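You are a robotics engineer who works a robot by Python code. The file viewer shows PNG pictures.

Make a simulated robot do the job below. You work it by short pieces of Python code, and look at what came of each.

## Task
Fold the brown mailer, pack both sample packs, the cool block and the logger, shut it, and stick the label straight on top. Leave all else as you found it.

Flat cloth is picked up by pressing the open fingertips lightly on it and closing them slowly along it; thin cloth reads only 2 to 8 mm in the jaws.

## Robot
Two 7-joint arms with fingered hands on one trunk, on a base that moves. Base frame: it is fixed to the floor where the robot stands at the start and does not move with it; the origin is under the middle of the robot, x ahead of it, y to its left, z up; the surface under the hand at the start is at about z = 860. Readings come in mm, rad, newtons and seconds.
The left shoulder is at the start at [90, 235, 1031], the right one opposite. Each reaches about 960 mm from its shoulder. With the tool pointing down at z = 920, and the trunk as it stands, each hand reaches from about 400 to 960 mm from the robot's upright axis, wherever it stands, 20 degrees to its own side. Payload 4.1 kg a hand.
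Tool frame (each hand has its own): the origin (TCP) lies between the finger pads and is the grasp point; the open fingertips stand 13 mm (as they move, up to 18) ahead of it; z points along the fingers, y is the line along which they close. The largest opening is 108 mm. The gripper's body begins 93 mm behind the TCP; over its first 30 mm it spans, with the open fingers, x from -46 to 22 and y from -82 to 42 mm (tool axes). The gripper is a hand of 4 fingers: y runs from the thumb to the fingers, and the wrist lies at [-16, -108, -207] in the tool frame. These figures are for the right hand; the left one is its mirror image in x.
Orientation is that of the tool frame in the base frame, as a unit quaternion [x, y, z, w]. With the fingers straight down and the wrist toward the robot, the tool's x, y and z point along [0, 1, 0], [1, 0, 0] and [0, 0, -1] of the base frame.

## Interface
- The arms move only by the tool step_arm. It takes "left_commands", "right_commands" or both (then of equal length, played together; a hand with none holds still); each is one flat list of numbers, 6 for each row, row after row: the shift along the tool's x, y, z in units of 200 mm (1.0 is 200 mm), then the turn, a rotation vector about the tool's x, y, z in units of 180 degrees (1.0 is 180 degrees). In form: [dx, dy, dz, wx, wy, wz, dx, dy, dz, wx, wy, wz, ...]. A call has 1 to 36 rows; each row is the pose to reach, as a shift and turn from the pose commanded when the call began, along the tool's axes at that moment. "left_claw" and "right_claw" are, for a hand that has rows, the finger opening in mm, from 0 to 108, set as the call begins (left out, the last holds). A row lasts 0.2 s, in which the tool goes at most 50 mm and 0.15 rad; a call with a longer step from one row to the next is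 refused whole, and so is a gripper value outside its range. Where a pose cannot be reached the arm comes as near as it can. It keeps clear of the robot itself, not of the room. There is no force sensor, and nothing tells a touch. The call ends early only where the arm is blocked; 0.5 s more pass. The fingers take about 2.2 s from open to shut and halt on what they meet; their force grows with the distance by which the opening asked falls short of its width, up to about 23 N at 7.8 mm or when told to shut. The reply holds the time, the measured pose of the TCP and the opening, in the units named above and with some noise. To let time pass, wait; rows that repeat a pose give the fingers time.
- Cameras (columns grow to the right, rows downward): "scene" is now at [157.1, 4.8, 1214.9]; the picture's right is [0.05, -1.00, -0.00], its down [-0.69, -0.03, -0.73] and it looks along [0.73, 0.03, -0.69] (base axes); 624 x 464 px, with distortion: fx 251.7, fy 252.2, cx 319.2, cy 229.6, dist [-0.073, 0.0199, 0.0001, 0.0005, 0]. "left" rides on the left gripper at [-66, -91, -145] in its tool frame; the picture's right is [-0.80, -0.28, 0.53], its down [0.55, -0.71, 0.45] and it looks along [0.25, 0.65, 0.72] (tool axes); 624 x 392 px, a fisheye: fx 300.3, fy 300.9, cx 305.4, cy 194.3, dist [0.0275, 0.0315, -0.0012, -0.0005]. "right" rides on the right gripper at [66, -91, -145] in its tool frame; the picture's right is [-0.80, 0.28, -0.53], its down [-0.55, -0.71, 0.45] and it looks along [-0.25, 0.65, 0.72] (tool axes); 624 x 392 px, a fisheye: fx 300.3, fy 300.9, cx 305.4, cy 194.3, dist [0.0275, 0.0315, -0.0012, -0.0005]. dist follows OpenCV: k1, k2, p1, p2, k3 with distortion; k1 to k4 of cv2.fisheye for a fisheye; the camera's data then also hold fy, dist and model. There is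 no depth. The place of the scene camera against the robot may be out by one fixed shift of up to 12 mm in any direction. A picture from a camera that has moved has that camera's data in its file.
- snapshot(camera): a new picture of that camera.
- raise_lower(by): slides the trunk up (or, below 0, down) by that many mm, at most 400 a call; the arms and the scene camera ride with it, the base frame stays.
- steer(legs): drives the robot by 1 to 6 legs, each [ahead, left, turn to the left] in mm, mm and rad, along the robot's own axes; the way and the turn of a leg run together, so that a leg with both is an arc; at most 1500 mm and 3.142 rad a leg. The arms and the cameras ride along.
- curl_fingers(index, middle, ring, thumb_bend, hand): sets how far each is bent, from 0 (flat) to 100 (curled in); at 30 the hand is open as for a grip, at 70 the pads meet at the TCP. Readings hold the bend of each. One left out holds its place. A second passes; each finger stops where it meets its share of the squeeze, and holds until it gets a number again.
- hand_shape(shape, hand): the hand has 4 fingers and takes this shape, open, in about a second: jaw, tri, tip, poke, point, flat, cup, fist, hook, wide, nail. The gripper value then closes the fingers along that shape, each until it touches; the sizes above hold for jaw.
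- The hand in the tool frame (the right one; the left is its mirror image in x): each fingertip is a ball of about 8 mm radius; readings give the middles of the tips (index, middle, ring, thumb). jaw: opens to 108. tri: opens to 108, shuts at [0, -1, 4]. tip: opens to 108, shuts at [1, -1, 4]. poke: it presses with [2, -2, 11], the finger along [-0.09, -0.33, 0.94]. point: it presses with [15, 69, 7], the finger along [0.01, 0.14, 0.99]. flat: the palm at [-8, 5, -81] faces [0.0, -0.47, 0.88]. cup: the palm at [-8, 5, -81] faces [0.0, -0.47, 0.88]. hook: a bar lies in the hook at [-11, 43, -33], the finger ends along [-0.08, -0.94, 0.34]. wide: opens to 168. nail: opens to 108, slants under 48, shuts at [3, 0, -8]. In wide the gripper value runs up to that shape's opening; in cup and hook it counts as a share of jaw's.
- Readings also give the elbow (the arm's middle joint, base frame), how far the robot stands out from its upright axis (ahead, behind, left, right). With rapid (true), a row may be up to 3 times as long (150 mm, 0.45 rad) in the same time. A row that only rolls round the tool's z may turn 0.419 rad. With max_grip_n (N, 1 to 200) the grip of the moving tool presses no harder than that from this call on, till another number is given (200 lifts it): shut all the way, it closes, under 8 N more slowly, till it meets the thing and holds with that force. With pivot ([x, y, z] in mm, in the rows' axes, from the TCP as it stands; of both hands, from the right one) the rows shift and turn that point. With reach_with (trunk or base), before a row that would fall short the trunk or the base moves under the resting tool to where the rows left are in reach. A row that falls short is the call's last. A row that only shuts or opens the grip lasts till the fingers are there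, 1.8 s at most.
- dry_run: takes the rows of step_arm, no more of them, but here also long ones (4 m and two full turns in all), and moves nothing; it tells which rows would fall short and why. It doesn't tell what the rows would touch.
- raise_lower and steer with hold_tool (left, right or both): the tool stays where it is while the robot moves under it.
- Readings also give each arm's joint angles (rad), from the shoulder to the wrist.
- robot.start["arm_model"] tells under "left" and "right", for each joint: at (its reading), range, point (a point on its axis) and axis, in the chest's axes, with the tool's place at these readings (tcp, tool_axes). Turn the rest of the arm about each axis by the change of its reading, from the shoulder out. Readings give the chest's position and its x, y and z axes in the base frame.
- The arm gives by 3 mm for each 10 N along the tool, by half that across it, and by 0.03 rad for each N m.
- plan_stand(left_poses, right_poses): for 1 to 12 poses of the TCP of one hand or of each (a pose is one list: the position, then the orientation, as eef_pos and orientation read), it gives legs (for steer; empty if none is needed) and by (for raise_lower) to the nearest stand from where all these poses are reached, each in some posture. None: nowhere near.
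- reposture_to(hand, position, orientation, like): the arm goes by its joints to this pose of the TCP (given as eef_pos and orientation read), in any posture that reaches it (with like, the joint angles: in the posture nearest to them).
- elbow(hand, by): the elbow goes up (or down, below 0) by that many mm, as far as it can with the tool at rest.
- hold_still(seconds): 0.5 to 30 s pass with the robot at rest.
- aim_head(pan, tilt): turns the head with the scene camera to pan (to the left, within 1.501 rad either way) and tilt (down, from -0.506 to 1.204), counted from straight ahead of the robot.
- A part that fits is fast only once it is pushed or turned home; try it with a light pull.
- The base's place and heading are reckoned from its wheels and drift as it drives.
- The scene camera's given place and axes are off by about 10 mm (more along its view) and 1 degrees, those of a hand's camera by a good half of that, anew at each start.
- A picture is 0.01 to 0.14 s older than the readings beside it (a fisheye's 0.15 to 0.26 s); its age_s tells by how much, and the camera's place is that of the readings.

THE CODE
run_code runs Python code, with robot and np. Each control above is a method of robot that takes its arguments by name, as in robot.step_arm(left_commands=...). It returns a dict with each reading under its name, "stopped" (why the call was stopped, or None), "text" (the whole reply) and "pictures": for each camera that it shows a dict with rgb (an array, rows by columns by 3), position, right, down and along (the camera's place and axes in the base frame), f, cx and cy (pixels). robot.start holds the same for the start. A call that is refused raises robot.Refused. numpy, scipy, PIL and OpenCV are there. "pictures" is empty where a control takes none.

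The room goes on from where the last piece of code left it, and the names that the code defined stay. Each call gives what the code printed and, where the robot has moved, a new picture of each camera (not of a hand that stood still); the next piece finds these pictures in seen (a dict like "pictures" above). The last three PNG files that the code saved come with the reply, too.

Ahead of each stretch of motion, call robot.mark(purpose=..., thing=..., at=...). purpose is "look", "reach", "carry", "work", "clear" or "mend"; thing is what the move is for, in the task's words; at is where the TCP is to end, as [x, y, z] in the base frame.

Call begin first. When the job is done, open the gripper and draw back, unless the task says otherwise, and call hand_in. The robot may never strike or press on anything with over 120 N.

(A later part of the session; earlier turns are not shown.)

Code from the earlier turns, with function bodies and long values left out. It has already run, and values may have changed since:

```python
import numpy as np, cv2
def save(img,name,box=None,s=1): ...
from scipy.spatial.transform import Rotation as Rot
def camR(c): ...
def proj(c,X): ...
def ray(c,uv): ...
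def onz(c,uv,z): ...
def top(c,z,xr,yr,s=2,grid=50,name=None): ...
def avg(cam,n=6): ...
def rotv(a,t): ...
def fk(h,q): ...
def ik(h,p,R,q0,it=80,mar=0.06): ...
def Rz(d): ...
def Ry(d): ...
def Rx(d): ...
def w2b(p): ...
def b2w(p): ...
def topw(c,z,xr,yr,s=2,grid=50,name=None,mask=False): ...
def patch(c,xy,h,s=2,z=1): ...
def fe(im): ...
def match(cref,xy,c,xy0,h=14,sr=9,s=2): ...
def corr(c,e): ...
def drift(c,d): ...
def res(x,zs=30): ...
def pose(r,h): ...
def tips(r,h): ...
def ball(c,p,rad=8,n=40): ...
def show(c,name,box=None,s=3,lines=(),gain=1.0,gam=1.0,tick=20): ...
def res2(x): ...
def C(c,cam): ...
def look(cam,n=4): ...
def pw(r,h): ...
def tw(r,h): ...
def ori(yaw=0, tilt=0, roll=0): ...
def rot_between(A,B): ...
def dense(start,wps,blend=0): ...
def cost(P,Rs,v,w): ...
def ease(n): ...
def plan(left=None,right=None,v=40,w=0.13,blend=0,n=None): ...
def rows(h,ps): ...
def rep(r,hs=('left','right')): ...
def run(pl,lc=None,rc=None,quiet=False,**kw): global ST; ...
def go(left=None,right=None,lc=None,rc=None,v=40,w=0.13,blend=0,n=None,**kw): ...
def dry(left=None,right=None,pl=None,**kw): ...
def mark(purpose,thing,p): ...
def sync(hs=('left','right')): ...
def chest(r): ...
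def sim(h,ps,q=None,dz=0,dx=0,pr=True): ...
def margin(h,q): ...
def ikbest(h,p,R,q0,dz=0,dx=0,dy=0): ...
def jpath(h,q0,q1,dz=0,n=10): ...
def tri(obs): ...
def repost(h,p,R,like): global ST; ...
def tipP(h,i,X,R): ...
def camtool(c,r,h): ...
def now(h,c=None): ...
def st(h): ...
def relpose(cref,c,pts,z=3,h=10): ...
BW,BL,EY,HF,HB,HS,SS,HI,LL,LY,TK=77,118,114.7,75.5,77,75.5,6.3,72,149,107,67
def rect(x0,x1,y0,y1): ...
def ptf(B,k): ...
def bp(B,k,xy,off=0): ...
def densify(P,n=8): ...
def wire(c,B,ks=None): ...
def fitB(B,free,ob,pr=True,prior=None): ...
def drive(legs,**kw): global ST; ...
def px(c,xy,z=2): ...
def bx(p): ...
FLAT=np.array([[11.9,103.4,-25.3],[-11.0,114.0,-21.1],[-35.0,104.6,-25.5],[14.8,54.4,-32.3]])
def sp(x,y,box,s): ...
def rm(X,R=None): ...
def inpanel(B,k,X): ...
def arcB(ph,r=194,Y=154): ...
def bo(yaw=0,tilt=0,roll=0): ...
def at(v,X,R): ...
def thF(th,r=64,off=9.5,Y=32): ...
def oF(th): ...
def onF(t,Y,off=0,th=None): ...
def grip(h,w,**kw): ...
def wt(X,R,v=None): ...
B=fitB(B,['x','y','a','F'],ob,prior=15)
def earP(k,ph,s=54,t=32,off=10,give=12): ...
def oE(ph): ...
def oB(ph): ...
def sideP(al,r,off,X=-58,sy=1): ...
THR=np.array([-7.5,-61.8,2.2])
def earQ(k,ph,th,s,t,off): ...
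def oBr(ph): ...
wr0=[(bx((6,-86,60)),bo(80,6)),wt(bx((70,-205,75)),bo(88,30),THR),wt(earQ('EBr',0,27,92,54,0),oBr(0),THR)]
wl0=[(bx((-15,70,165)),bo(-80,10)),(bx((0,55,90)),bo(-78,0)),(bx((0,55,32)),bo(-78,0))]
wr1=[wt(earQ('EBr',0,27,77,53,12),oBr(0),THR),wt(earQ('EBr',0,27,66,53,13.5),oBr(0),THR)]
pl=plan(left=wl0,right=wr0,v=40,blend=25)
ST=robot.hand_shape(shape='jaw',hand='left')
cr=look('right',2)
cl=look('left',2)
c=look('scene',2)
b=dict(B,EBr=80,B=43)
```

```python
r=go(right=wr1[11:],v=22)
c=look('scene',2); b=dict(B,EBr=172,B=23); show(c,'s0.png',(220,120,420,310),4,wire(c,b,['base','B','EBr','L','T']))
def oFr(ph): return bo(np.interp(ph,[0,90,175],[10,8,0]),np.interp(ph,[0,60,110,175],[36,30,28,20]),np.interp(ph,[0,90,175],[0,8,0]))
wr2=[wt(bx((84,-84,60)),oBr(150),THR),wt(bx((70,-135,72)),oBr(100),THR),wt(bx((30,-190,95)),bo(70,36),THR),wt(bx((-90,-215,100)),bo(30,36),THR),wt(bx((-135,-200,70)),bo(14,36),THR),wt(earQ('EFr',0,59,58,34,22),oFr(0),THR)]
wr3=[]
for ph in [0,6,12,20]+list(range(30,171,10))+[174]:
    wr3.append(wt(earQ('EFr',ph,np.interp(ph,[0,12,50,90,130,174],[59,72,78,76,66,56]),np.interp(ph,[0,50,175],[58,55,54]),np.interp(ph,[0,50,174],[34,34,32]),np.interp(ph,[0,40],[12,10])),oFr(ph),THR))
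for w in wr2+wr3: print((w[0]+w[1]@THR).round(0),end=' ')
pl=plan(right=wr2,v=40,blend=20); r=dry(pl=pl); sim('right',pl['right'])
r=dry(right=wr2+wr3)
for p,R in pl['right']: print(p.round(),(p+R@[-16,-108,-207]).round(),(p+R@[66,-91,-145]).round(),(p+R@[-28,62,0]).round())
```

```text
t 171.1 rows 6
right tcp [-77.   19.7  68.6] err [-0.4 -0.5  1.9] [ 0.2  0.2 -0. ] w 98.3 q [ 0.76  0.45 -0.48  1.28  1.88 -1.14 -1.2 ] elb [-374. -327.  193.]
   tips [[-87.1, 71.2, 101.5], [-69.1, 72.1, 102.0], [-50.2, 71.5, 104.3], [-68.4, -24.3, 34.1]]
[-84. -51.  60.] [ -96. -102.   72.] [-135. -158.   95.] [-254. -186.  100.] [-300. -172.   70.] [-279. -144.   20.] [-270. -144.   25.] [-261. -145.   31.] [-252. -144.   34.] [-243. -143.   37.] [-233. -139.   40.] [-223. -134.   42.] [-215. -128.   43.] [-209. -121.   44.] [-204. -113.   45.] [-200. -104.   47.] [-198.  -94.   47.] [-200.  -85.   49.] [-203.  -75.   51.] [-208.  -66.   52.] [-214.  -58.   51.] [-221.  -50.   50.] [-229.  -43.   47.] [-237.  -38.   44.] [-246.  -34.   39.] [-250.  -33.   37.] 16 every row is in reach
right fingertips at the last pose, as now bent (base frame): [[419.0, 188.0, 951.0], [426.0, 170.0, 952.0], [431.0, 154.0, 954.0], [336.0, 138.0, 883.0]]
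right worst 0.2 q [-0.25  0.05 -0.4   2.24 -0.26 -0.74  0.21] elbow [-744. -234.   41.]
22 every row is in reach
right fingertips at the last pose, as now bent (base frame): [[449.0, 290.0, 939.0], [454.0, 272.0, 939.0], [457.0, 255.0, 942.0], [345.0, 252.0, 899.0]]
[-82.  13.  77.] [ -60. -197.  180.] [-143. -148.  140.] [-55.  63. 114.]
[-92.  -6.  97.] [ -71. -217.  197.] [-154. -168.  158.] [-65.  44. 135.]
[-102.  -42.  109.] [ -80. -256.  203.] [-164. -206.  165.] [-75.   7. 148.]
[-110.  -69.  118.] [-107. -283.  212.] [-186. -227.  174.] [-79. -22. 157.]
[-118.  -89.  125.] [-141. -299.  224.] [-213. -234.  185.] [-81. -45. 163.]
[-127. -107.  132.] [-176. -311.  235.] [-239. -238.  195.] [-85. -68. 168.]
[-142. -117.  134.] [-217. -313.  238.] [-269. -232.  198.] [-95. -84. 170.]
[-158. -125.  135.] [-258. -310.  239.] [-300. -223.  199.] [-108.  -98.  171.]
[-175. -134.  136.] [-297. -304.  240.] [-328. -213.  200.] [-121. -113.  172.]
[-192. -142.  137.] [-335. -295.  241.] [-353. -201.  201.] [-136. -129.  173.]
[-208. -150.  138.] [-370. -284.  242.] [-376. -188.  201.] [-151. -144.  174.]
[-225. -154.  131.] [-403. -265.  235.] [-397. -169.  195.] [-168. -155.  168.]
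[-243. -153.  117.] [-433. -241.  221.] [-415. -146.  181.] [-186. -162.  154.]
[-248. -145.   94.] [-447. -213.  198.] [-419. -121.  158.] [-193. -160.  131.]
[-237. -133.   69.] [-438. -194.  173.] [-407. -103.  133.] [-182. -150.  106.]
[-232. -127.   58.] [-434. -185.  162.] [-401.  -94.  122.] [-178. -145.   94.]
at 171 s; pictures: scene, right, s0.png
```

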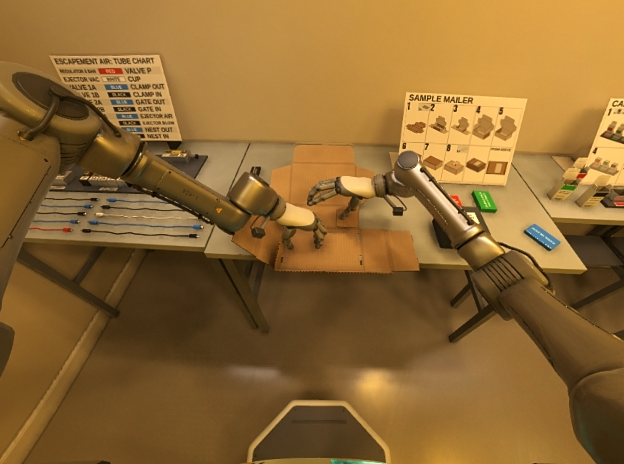

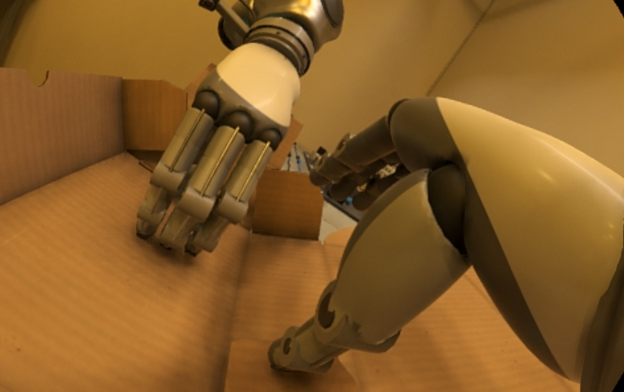

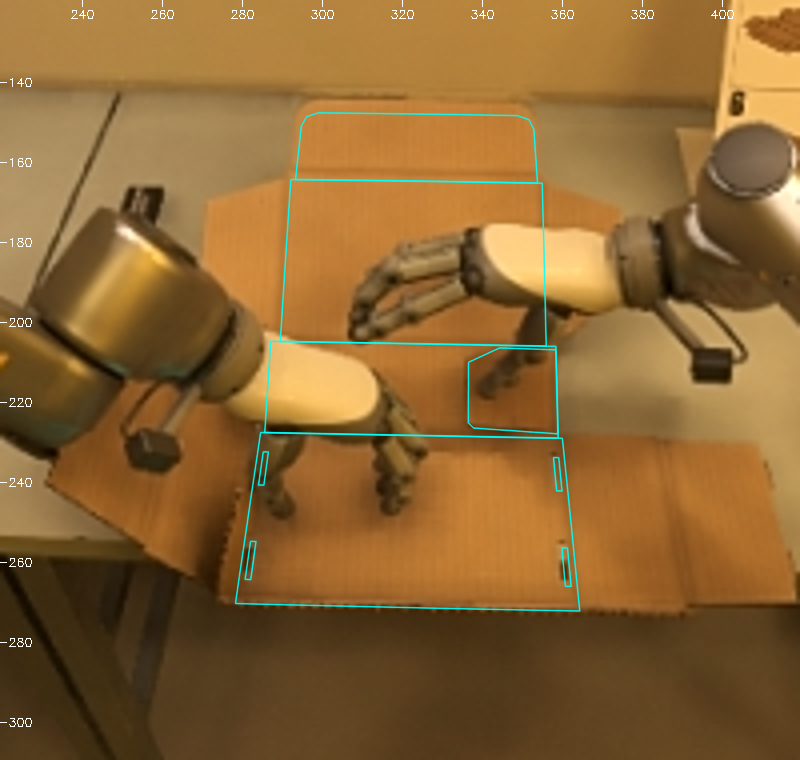

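```python
mark('reach','front-right ear of the mailer',wr2[-1][0])
r=run(plan(right=wr2,v=40,w=0.14,blend=20))
cl=look('left',2); cr=look('right',2); c=look('scene',2)
B.update(EBr=92,B=27)
show(cl,'l.png',(100,0,500,260),3,wire(cl,B,['base','B','EBr','Sr','F','EFr']),gam=0.8); show(cr,'r.png',None,2,wire(cr,B,['base','B','EBr','Sr','F','EFr']),gam=0.8)
p,R=pw(ST,'right'); print(((tw(ST,'right')-p)@R).round(1))
```

```text
t 175.1 rows 16
right tcp [-232.1 -127.    59. ] err [0.2 0.4 1.2] [ 0.3 -0.2 -0.1] w 103.9 q [-0.23  0.18 -0.46  2.23 -0.36 -0.73  0.42] elb [-736. -280.   47.]
   tips [[-183.1, -108.2, 91.9], [-179.1, -125.8, 92.4], [-176.4, -144.4, 94.6], [-277.8, -142.6, 21.5]]
[[  8.9  61.2   4.1]
 [ -9.1  61.9   3.9]
 [-27.9  62.4   1.4]
 [ -6.4 -60.7   2. ]]
at 175 s; pictures: scene, right, l.png, r.png
```

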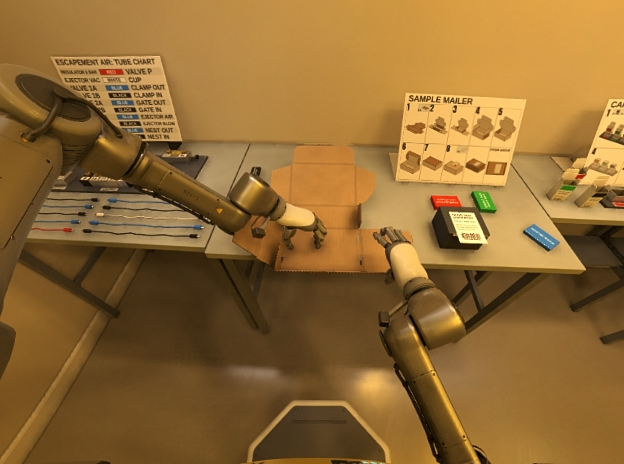

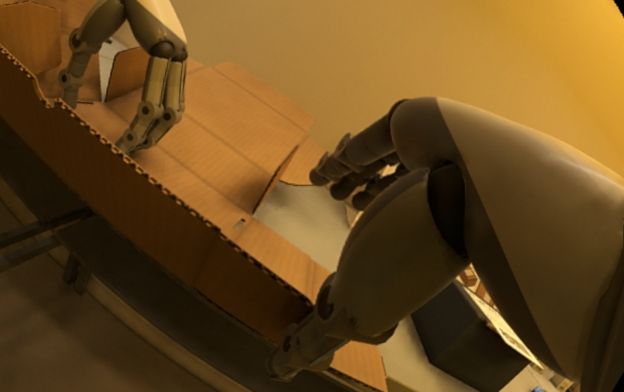

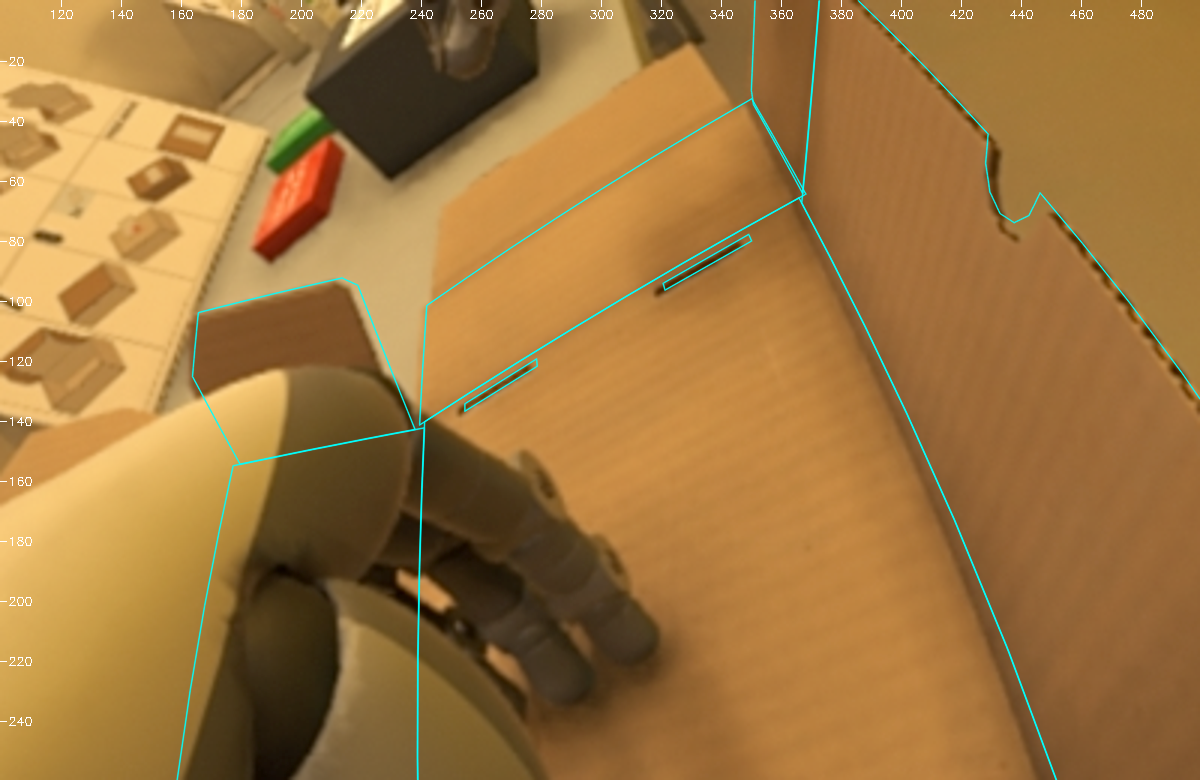

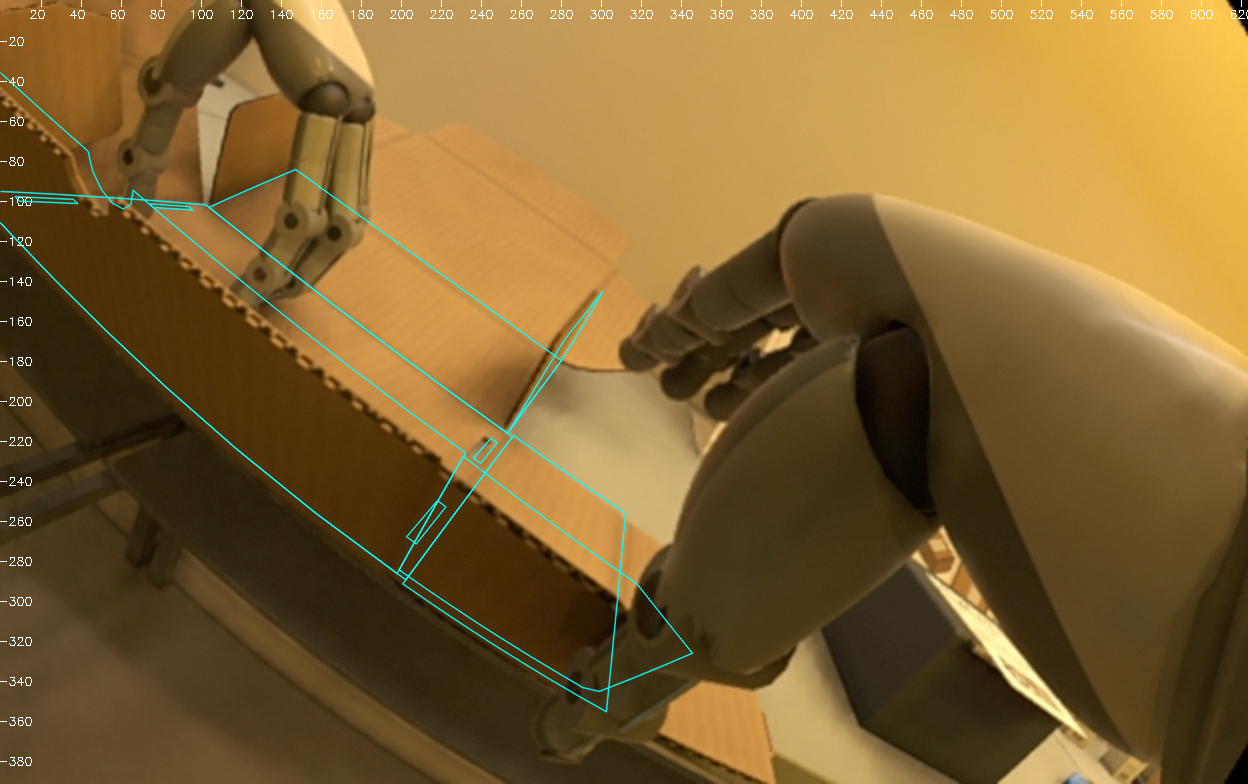

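```python
mark('work','front-right ear of the mailer',wr3[-1][0])
r=go(right=wr3[:12],v=18)
cl=look('left',2); cr=look('right',2); c=look('scene',2)
b=dict(B,EFr=100,F=74)
show(cl,'l.png',(100,0,500,260),3,wire(cl,b,['base','Sr','F','EFr']),gam=0.8); show(c,'s.png',(220,170,420,310),5,wire(c,b,['base','F','EFr']))
```

```text
t 177.3 rows 9
right tcp [-147.4  -72.2   84.6] err [ 1.3 -2.3  3. ] [ 0.4 -0.1  0.1] w 106.8 q [ 0.14  0.23 -0.52  2.09 -0.21 -1.03  0.62] elb [-591. -290.   49.]
   tips [[-94.2, -54.8, 111.3], [-90.0, -72.3, 109.7], [-86.7, -91.0, 110.0], [-197.2, -86.8, 53.5]]
at 177 s; pictures: scene, right, l.png, s.png
```

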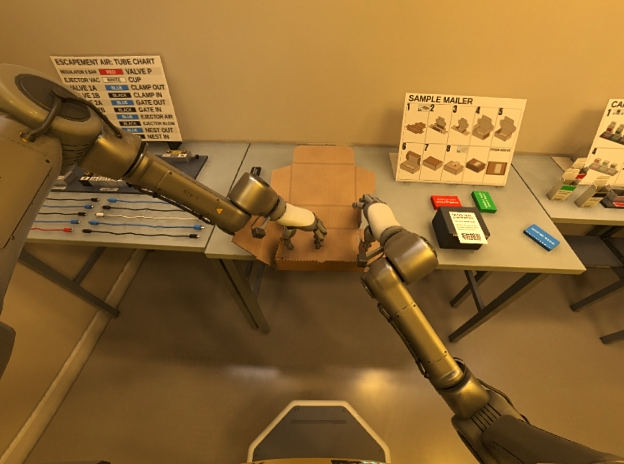

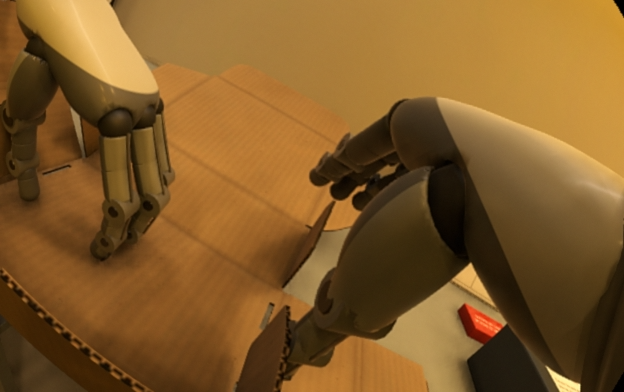

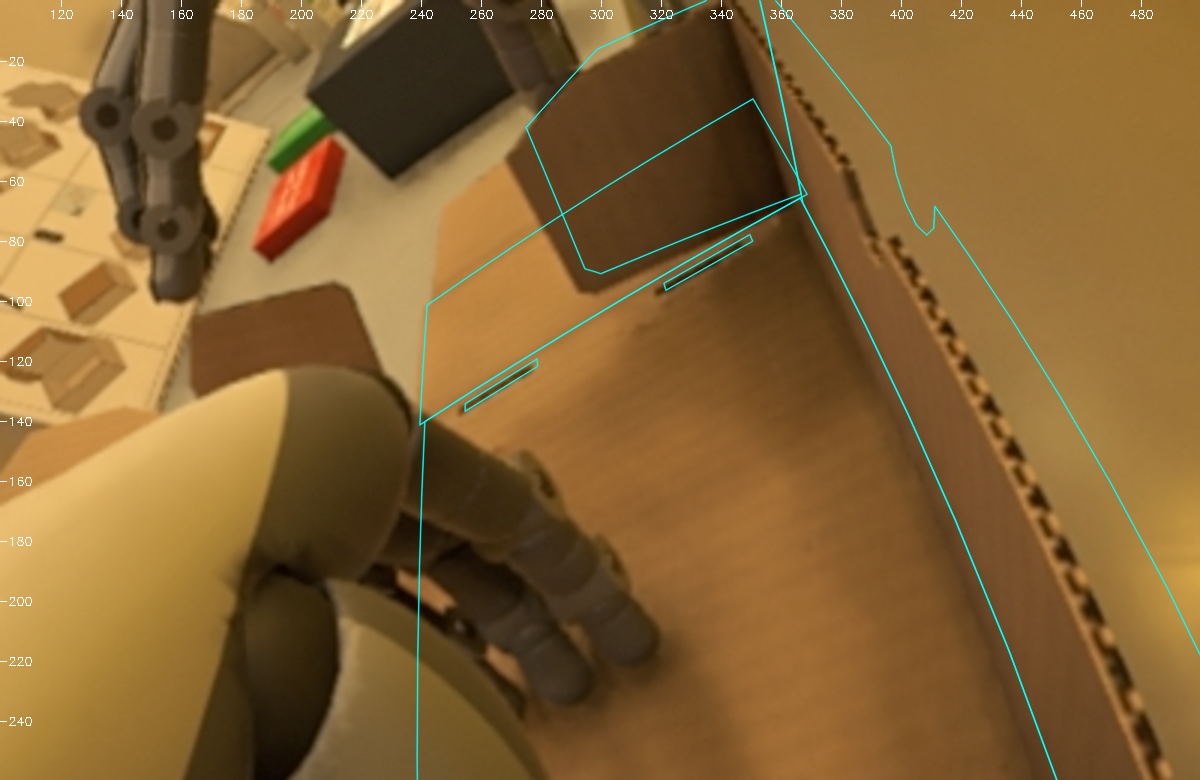

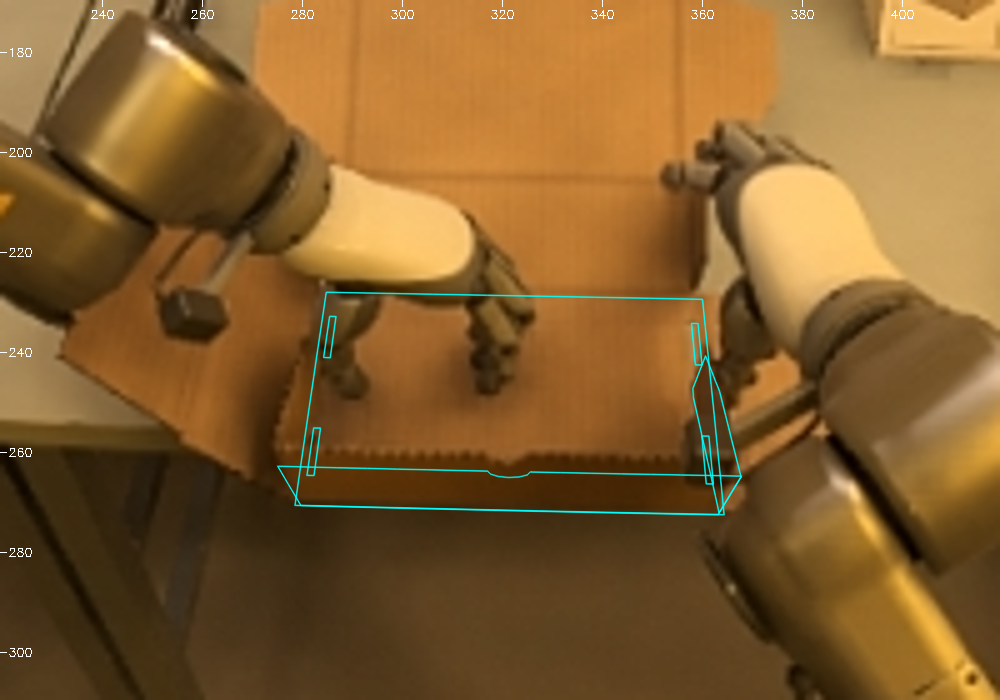

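```python
r=go(right=wr3[12:],v=18)
cl=look('left',2); b=dict(B,EFr=172,F=58)
show(cl,'l0.png',(200,0,600,260),3,wire(cl,b,['base','F','EFr']),gam=0.8)
print(robot.start['arm_model']['right'])
```

```text
t 178.8 rows 5
right tcp [-192.7  -25.1   62.1] err [ 0.3 -1.1  1.6] [ 0.6 -0.1  0. ] w 102.9 q [ 0.25  0.23 -0.82  2.05 -0.45 -1.42  0.92] elb [-553. -273.   59.]
   tips [[-134.1, -14.7, 79.5], [-133.0, -32.7, 79.7], [-132.9, -51.5, 82.0], [-246.9, -33.6, 39.7]]
{'at': [1.23063, 1.27828, -0.47682, 2.05495, -1.77046, 1.76994, -2.19213], 'range': [[-1.15192, 2.96706], [-0.40143, 2.56563], [-2.56563, 2.56563], [0.03491, 2.51327], [-2.86234, 2.86234], [-2.00713, 2.00713], [-3.00197, 3.00197]], 'point': [[66.0, -165.6, 0.6], [86.5, -234.9, 14.5], [146.9, -332.2, 22.5], [308.5, -545.0, 60.1], [368.0, -477.8, 124.2], [400.6, -261.0, 205.0], [434.0, -260.9, 161.3]], 'axis': [[-0.0012, -0.9553, 0.2956], [-0.3302, -0.2787, -0.9018], [0.5261, -0.8476, 0.0693], [-0.5447, -0.2733, 0.7929], [0.3332, 0.7971, 0.5036], [-0.6463, 0.582, -0.4935], [0.607, 0.0002, -0.7947]], 'slides': [False, False, False, False, False, False, False], 'tcp': [510.2, -244.7, -1.2], 'tool_axes': [[-0.0003, 1.0, 0.0], [1.0, 0.0003, 0.0065], [0.0065, 0.0, -1.0]]}
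at 179 s; pictures: scene, right, l0.png
```

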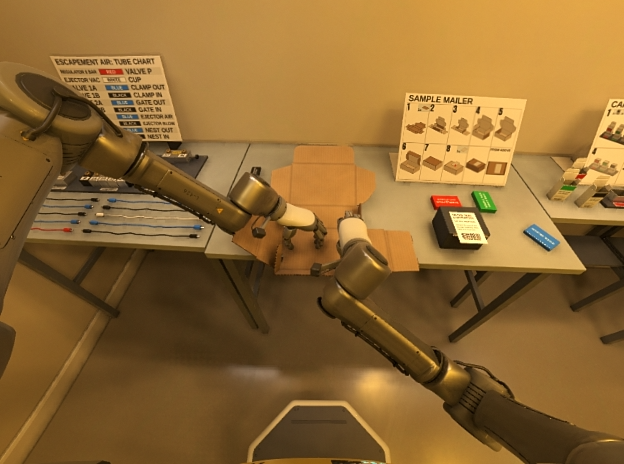

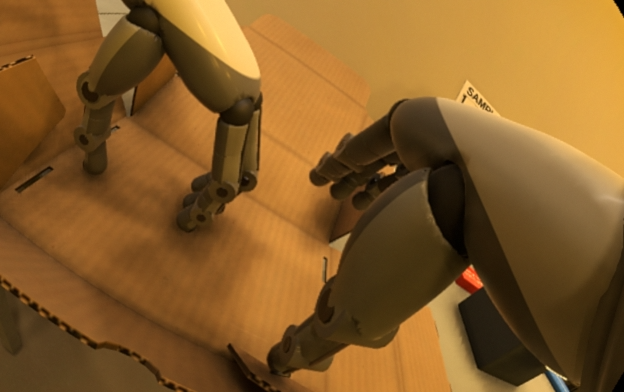

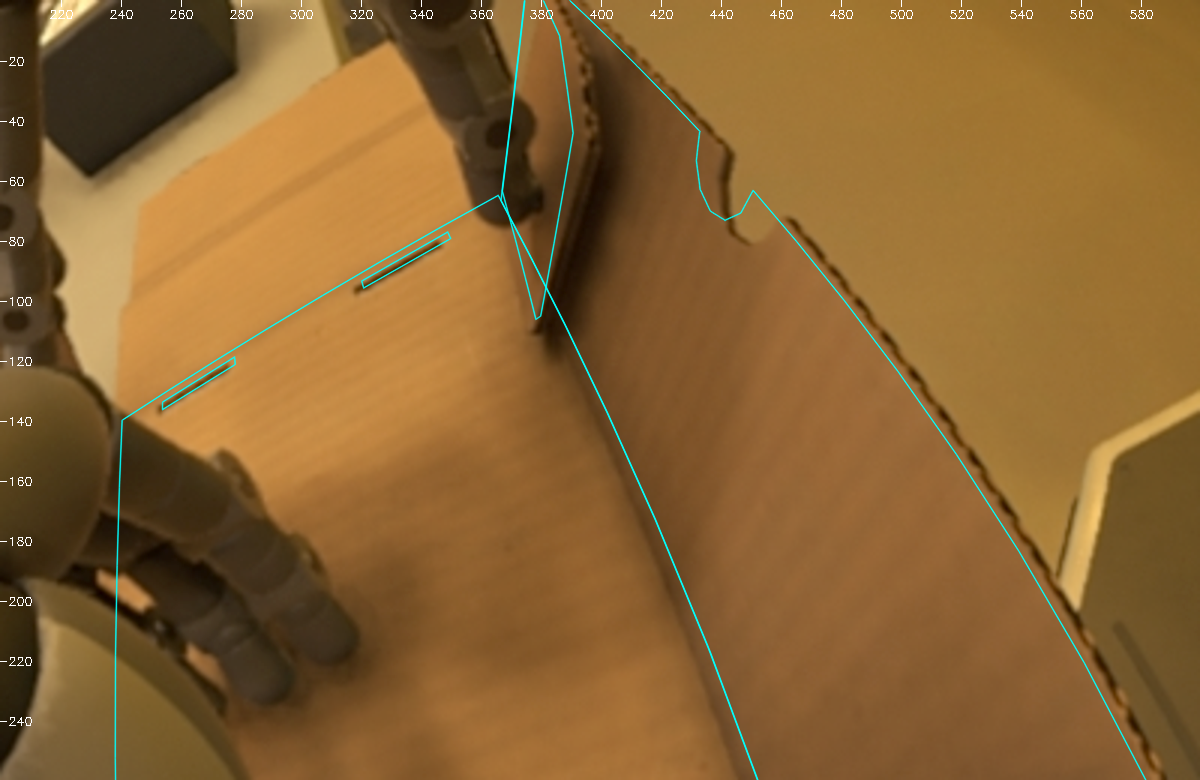

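```python
p,R=pw(ST,'right'); print('now',((tw(ST,'right')-p)@R).round(1))
R=Rot.from_rotvec(np.radians([0.4,-0.1,0.1])).as_matrix()@oFr(100); print('side push',((np.array([[-94.2, -54.8, 111.3], [-90.0, -72.3, 109.7], [-86.7, -91.0, 110.0], [-197.2, -86.8, 53.5]])-[-147.4,-72.2,84.6])@R).round(1))
R=oBr(174); print('back ear end',((np.array([[-87.1, 71.2, 101.5], [-69.1, 72.1, 102.0], [-50.2, 71.5, 104.3], [-68.4, -24.3, 34.1]])-[-77.,19.7,68.6])@R).round(1))
p,R=pw(ST,'left'); print('left press',((tw(ST,'left')-p)@R).round(1))
print(FLAT); print(ST['text'])
cr=look('right',3); show(cr,'r.png',(0,0,320,300),4,gam=0.7)
cl=look('left',3); show(cl,'l.png',(100,0,500,200),3,gam=0.7)
```

```text
now [[  8.9  61.2   4.1]
 [ -9.1  61.9   3.9]
 [-27.9  62.4   1.4]
 [ -7.2 -58.8   2.1]]
side push [[  8.9  61.2   4.1]
 [ -9.1  61.9   3.9]
 [-27.9  62.5   1.4]
 [ -7.4 -60.    1.8]]
back ear end [[  8.8  61.2   3.8]
 [ -9.3  61.8   3.7]
 [-28.1  62.3   1.2]
 [ -7.5 -56.    1.9]]
left press [[ -8.8  38.2   3.7]
 [ 10.   37.9   3.3]
 [ 27.7  39.6   0.4]
 [  3.7 -37.8   3.4]]
[[ 11.9 103.4 -25.3]
 [-11.  114.  -21.1]
 [-35.  104.6 -25.5]
 [ 14.8  54.4 -32.3]]
time: 178.8
left_eef_pos: [396.9, 379.6, 876.5]
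left_orientation: [0.978, 0.206, 0.002, 0.0]
left_gripper_width: 61.4
left_shape: jaw
left_bend: [48.0, 48.0, 47.0, 46.0]
left_fingertips: [[-8.8, 38.2, 3.7], [10.0, 37.9, 3.3], [27.7, 39.6, 0.4], [3.7, -37.8, 3.4]]
left_joint angles: [1.569, 0.709, -2.248, 1.703, 0.393, 0.086, 1.072]
left_elbow: [193.0, 660.5, 1319.0]
right_eef_pos: [394.6, 267.8, 922.1]
right_orientation: [0.62, 0.765, 0.14, 0.106]
right_gripper_width: 102.9
right_shape: jaw
right_bend: [30.0, 30.0, 30.0, 33.0]
right_fingertips: [[8.9, 61.2, 4.1], [-9.1, 61.9, 3.9], [-27.9, 62.4, 1.4], [-7.2, -58.8, 2.1]]
right_joint angles: [0.25, 0.229, -0.817, 2.054, -0.454, -1.424, 0.92]
right_elbow: [84.8, -41.6, 918.9]
right joints allow a turn about the tool's z of: [0.698, -5.76]
trunk travel left (down, up): [-786.0, 154.0]
robot x, y, heading: [-167.1, 203.2, 0.232]
stands out: [643.0, 289.0, 443.0, 374.0]
chest position: [-165.4, 202.3, 1279.9]
chest axes: [[0.9736, 0.2284, -0.0021], [-0.2284, 0.9736, 0.0], [0.002, 0.0005, 1.0]]
head pan, tilt: [0.002, 0.88]
at 179 s; pictures: r.png, l.png
```

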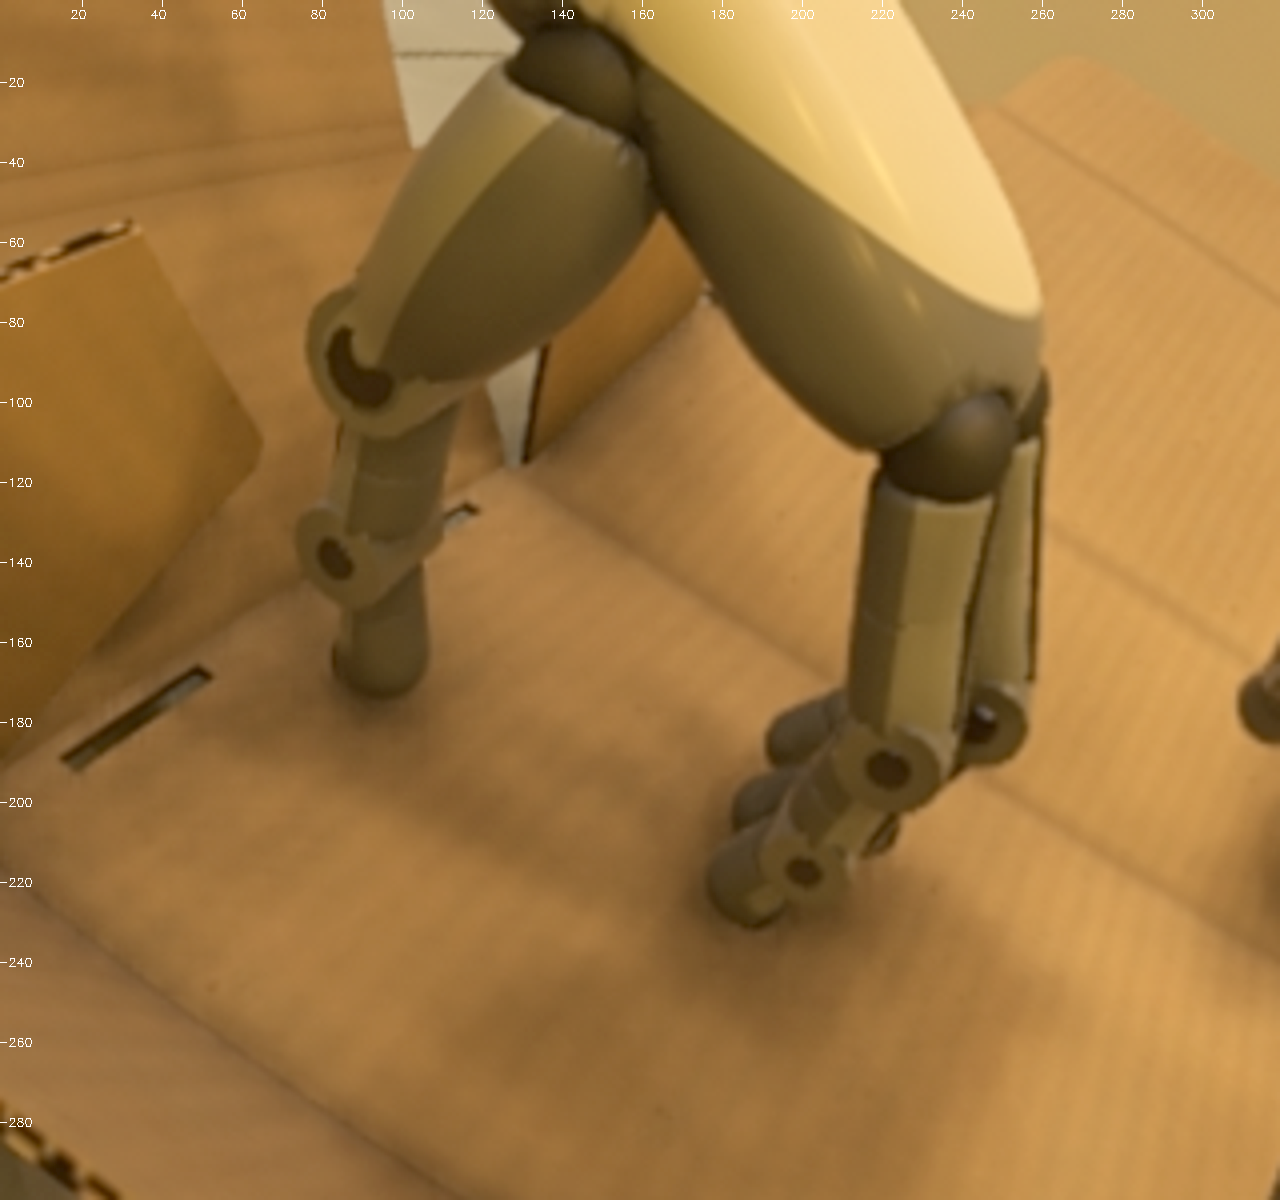

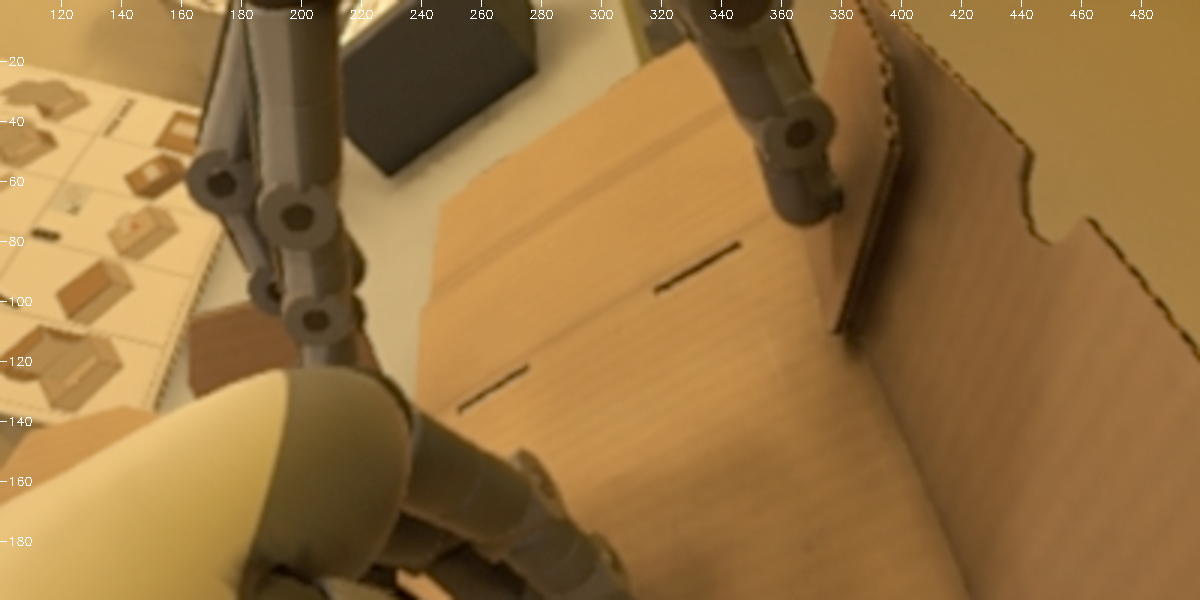

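```python
B.update(F=55,EFr=92,EFl=96,EBr=94)
RNG=np.array([-31,58,-22.])
def oP(tau,be=12): return bo(0,tau,90-be)
def bk(th,t,s,Y=-113):
    a=np.radians(th); return (77+t*np.cos(a)-s*np.sin(a),Y,B['z']+t*np.sin(a)+s*np.cos(a))
wp0=[wt((-228,-52,62),oFr(150),THR),wt((-212,-72,105),bo(0,20,12),THR),at(RNG,(120,-128,140),oP(6,35)),at(RNG,(150,-114,104),oP(0,14)),at(RNG,bk(27,92,42),oP(0))]
wp1=[at(RNG,bk(th,81.5,np.interp(th,[27,82],[41,32])),oP(0)) for th in range(27,83,5)]
pl=plan(right=wp0,v=40,w=0.14,blend=15); r=dry(pl=pl); sim('right',pl['right'])
r=dry(right=wp0+wp1+[at(RNG,bk(82,81.5,32),oP(16))])
for p,R in pl['right']: print(p.round(),'wr',(p+R@[-16,-108,-207]).round(),'cam',(p+R@[66,-91,-145]).round(),'ring',(p+R@[-28,55,0]).round(),'idx',(p+R@[9,55,4]).round(),'th',(p+R@[-6,-55,2]).round())
```

```text
13 every row is in reach
right fingertips at the last pose, as now bent (base frame): [[563.0, 279.0, 976.0], [565.0, 275.0, 958.0], [566.0, 269.0, 942.0], [446.0, 249.0, 961.0]]
right worst 0.1 q [ 0.3   0.31 -0.14  1.73  1.26 -0.81  0.64] elbow [-522. -322.   81.]
18 every row is in reach
right fingertips at the last pose, as now bent (base frame): [[472.0, 260.0, 982.0], [479.0, 257.0, 964.0], [485.0, 252.0, 949.0], [364.0, 232.0, 933.0]]
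[-186.  -30.   71.] wr [-360.  -57.  224.] cam [-326.   28.  174.] ring [-133.  -56.   90.] idx [-133.  -19.   87.] th [-236.  -38.   49.]
[-171.  -43.   93.] wr [-348.  -82.  241.] cam [-316.    5.  195.] ring [-118.  -68.  113.] idx [-120.  -31.  111.] th [-221.  -52.   69.]
[-157.  -61.  124.] wr [-326. -121.  274.] cam [-297.  -28.  238.] ring [-103.  -87.  138.] idx [-105.  -49.  141.] th [-208.  -68.  102.]
[-148.  -63.  132.] wr [-308. -147.  281.] cam [-283.  -49.  255.] ring [-92. -89. 141.] idx [-95. -52. 148.] th [-199.  -69.  112.]
[-139.  -62.  135.] wr [-290. -170.  278.] cam [-269.  -68.  265.] ring [-83. -87. 138.] idx [-86. -52. 150.] th [-191.  -67.  116.]
[-131.  -62.  138.] wr [-272. -191.  273.] cam [-254.  -88.  271.] ring [-73. -85. 135.] idx [-77. -52. 152.] th [-183.  -66.  121.]
[-122.  -61.  141.] wr [-253. -211.  264.] cam [-239. -108.  275.] ring [-64. -81. 133.] idx [-69. -51. 154.] th [-175.  -64.  126.]
[-113.  -60.  144.] wr [-235. -229.  252.] cam [-223. -128.  275.] ring [-56. -78. 131.] idx [-60. -50. 156.] th [-167.  -63.  131.]
[-104.  -59.  145.] wr [-217. -243.  235.] cam [-206. -146.  271.] ring [-47. -73. 127.] idx [-50. -49. 156.] th [-158.  -62.  134.]
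[-93. -56. 139.] wr [-201. -252.  209.] cam [-189. -160.  256.] ring [-36. -67. 117.] idx [-39. -47. 149.] th [-148.  -58.  129.]
[-82. -53. 132.] wr [-186. -257.  180.] cam [-173. -172.  239.] ring [-26. -61. 107.] idx [-27. -45. 141.] th [-137.  -55.  125.]
[-80. -52. 119.] wr [-183. -260.  151.] cam [-168. -180.  217.] ring [-25. -57.  92.] idx [-25. -44. 127.] th [-135.  -53.  113.]
[-86. -52. 107.] wr [-188. -260.  134.] cam [-173. -182.  201.] ring [-31. -56.  79.] idx [-31. -45. 115.] th [-141.  -53.  100.]
at 179 s; pictures: scene
```

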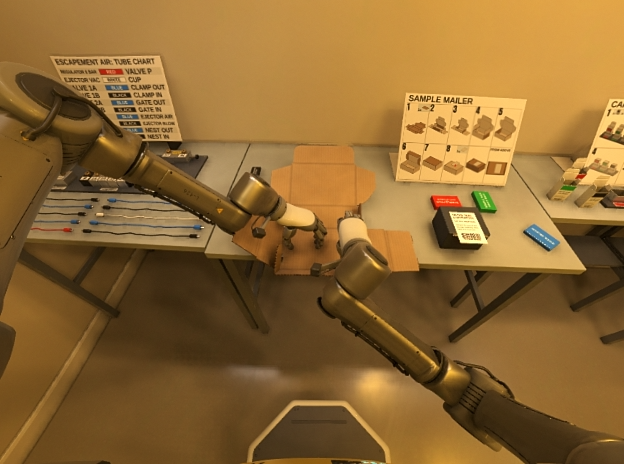

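```python
mark('reach','back wall of the mailer',wp0[-1][0])
r=run(pl,rc=88)
cl=look('left',2); cr=look('right',2); c=look('scene',2)
show(cl,'l.png',(60,0,460,260),3,wire(cl,B,['base','B','EBr','Sr','F','EFr']),gam=0.8); show(cr,'r.png',None,2,wire(cr,B,['base','B','EBr','Sr','F','EFr']),gam=0.8); show(c,'s.png',(240,130,460,310),5,wire(c,B,['base','B','EBr','F','EFr']))
```

```text
t 182.0 rows 13
right tcp [-85.6 -53.4 108.3] err [ 0.1 -1.6  1.6] [ 0.7 -0.3 -0.1] w 88.0 q [ 0.29  0.31 -0.13  1.76  1.26 -0.82  0.64] elb [-524. -320.   77.]
   tips [[-33.4, -46.2, 116.6], [-33.7, -50.7, 97.4], [-33.4, -56.4, 81.0], [-136.5, -52.7, 100.9]]
at 182 s; pictures: scene, right, l.png, r.png, s.png
```

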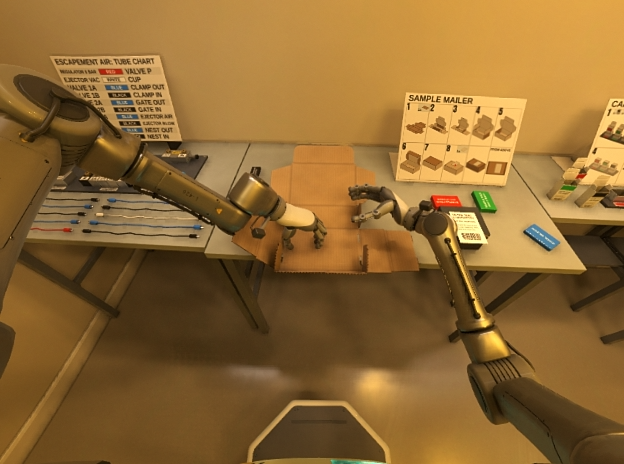

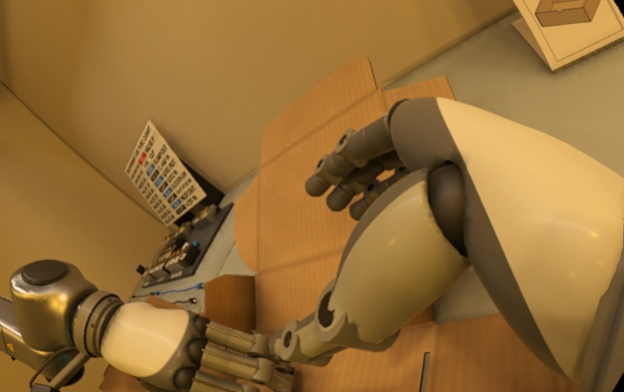

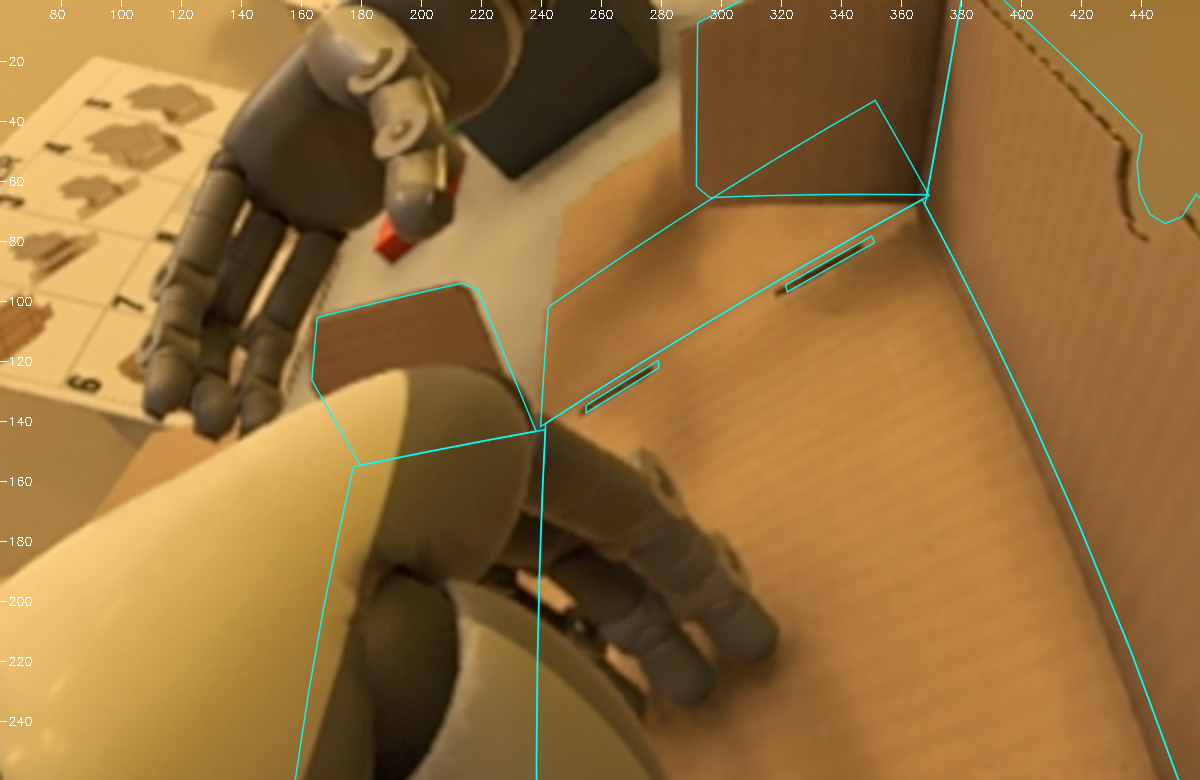

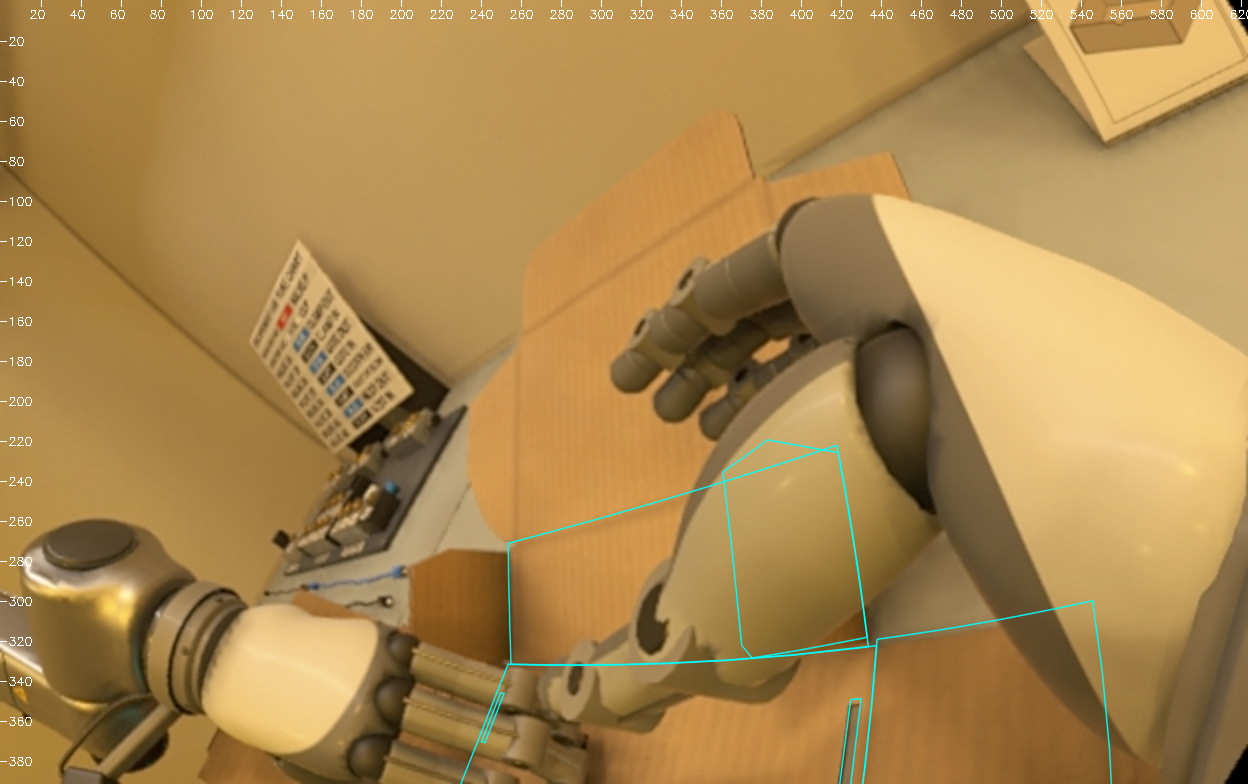

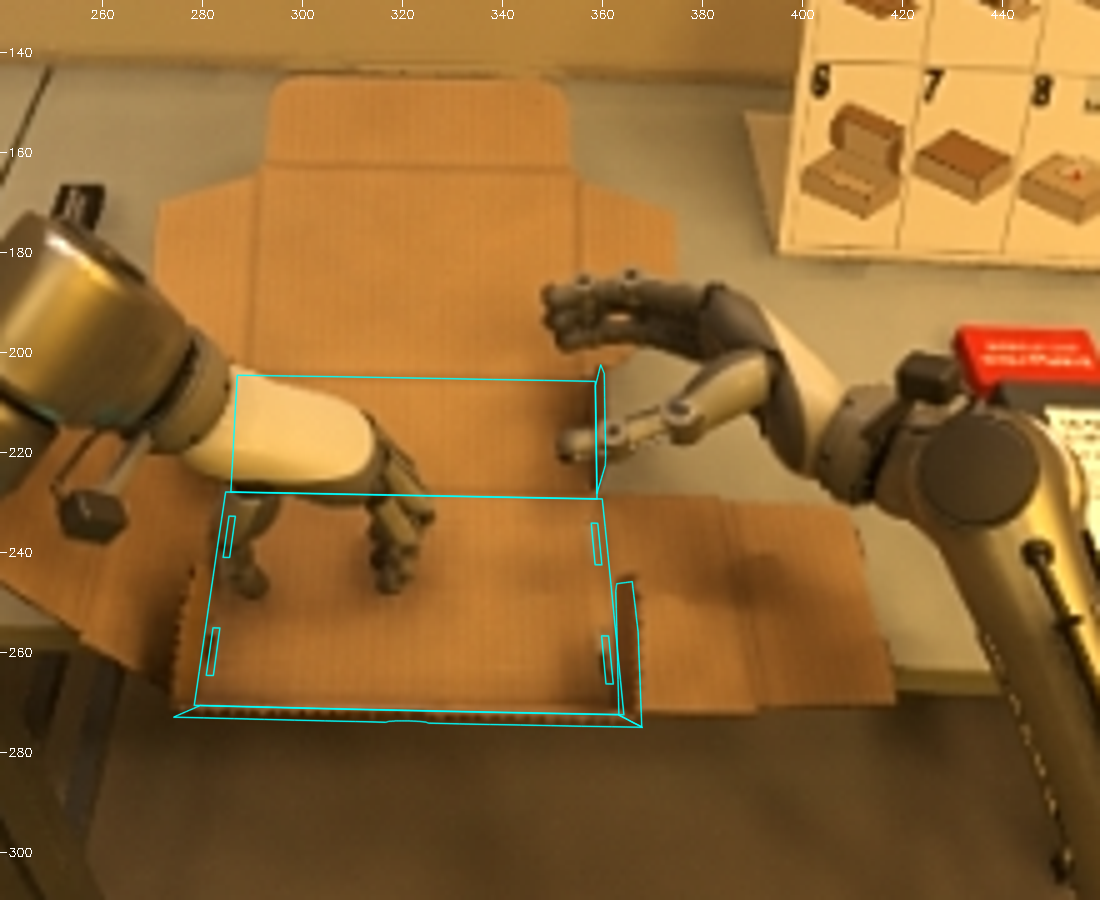

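```python
B.update(F=57.5,EFr=91)
mark('work','back wall of the mailer',wp1[-1][0])
r=go(right=wp1,v=16)
cl=look('left',2); cr=look('right',2); c=look('scene',2)
b=dict(B,B=82)
show(cl,'l.png',(60,0,460,260),3,wire(cl,b,['base','B','EBr','Sr','F','EFr']),gam=0.8); show(c,'s.png',(220,100,440,310),5,wire(c,b,['base','B','EBr','F','EFr','L','T']))
print(ST['right_fingertips'])
```

```text
t 183.8 rows 7
right tcp [-170.4  -54.2  113.4] err [-1.5 -0.3  0.7] [ 0.4 -0.4 -0. ] w 87.7 q [ 0.09  0.31 -0.15  2.03  1.15 -0.83  0.74] elb [-601. -332.   58.]
   tips [[-118.2, -46.9, 121.7], [-118.5, -51.5, 102.7], [-118.1, -58.7, 87.2], [-221.3, -53.6, 105.9]]
[[9.0, 52.4, 4.2], [-10.6, 51.9, 3.6], [-27.2, 52.0, -0.4], [-6.6, -50.9, 3.3]]
at 184 s; pictures: scene, right, l.png, s.png
```

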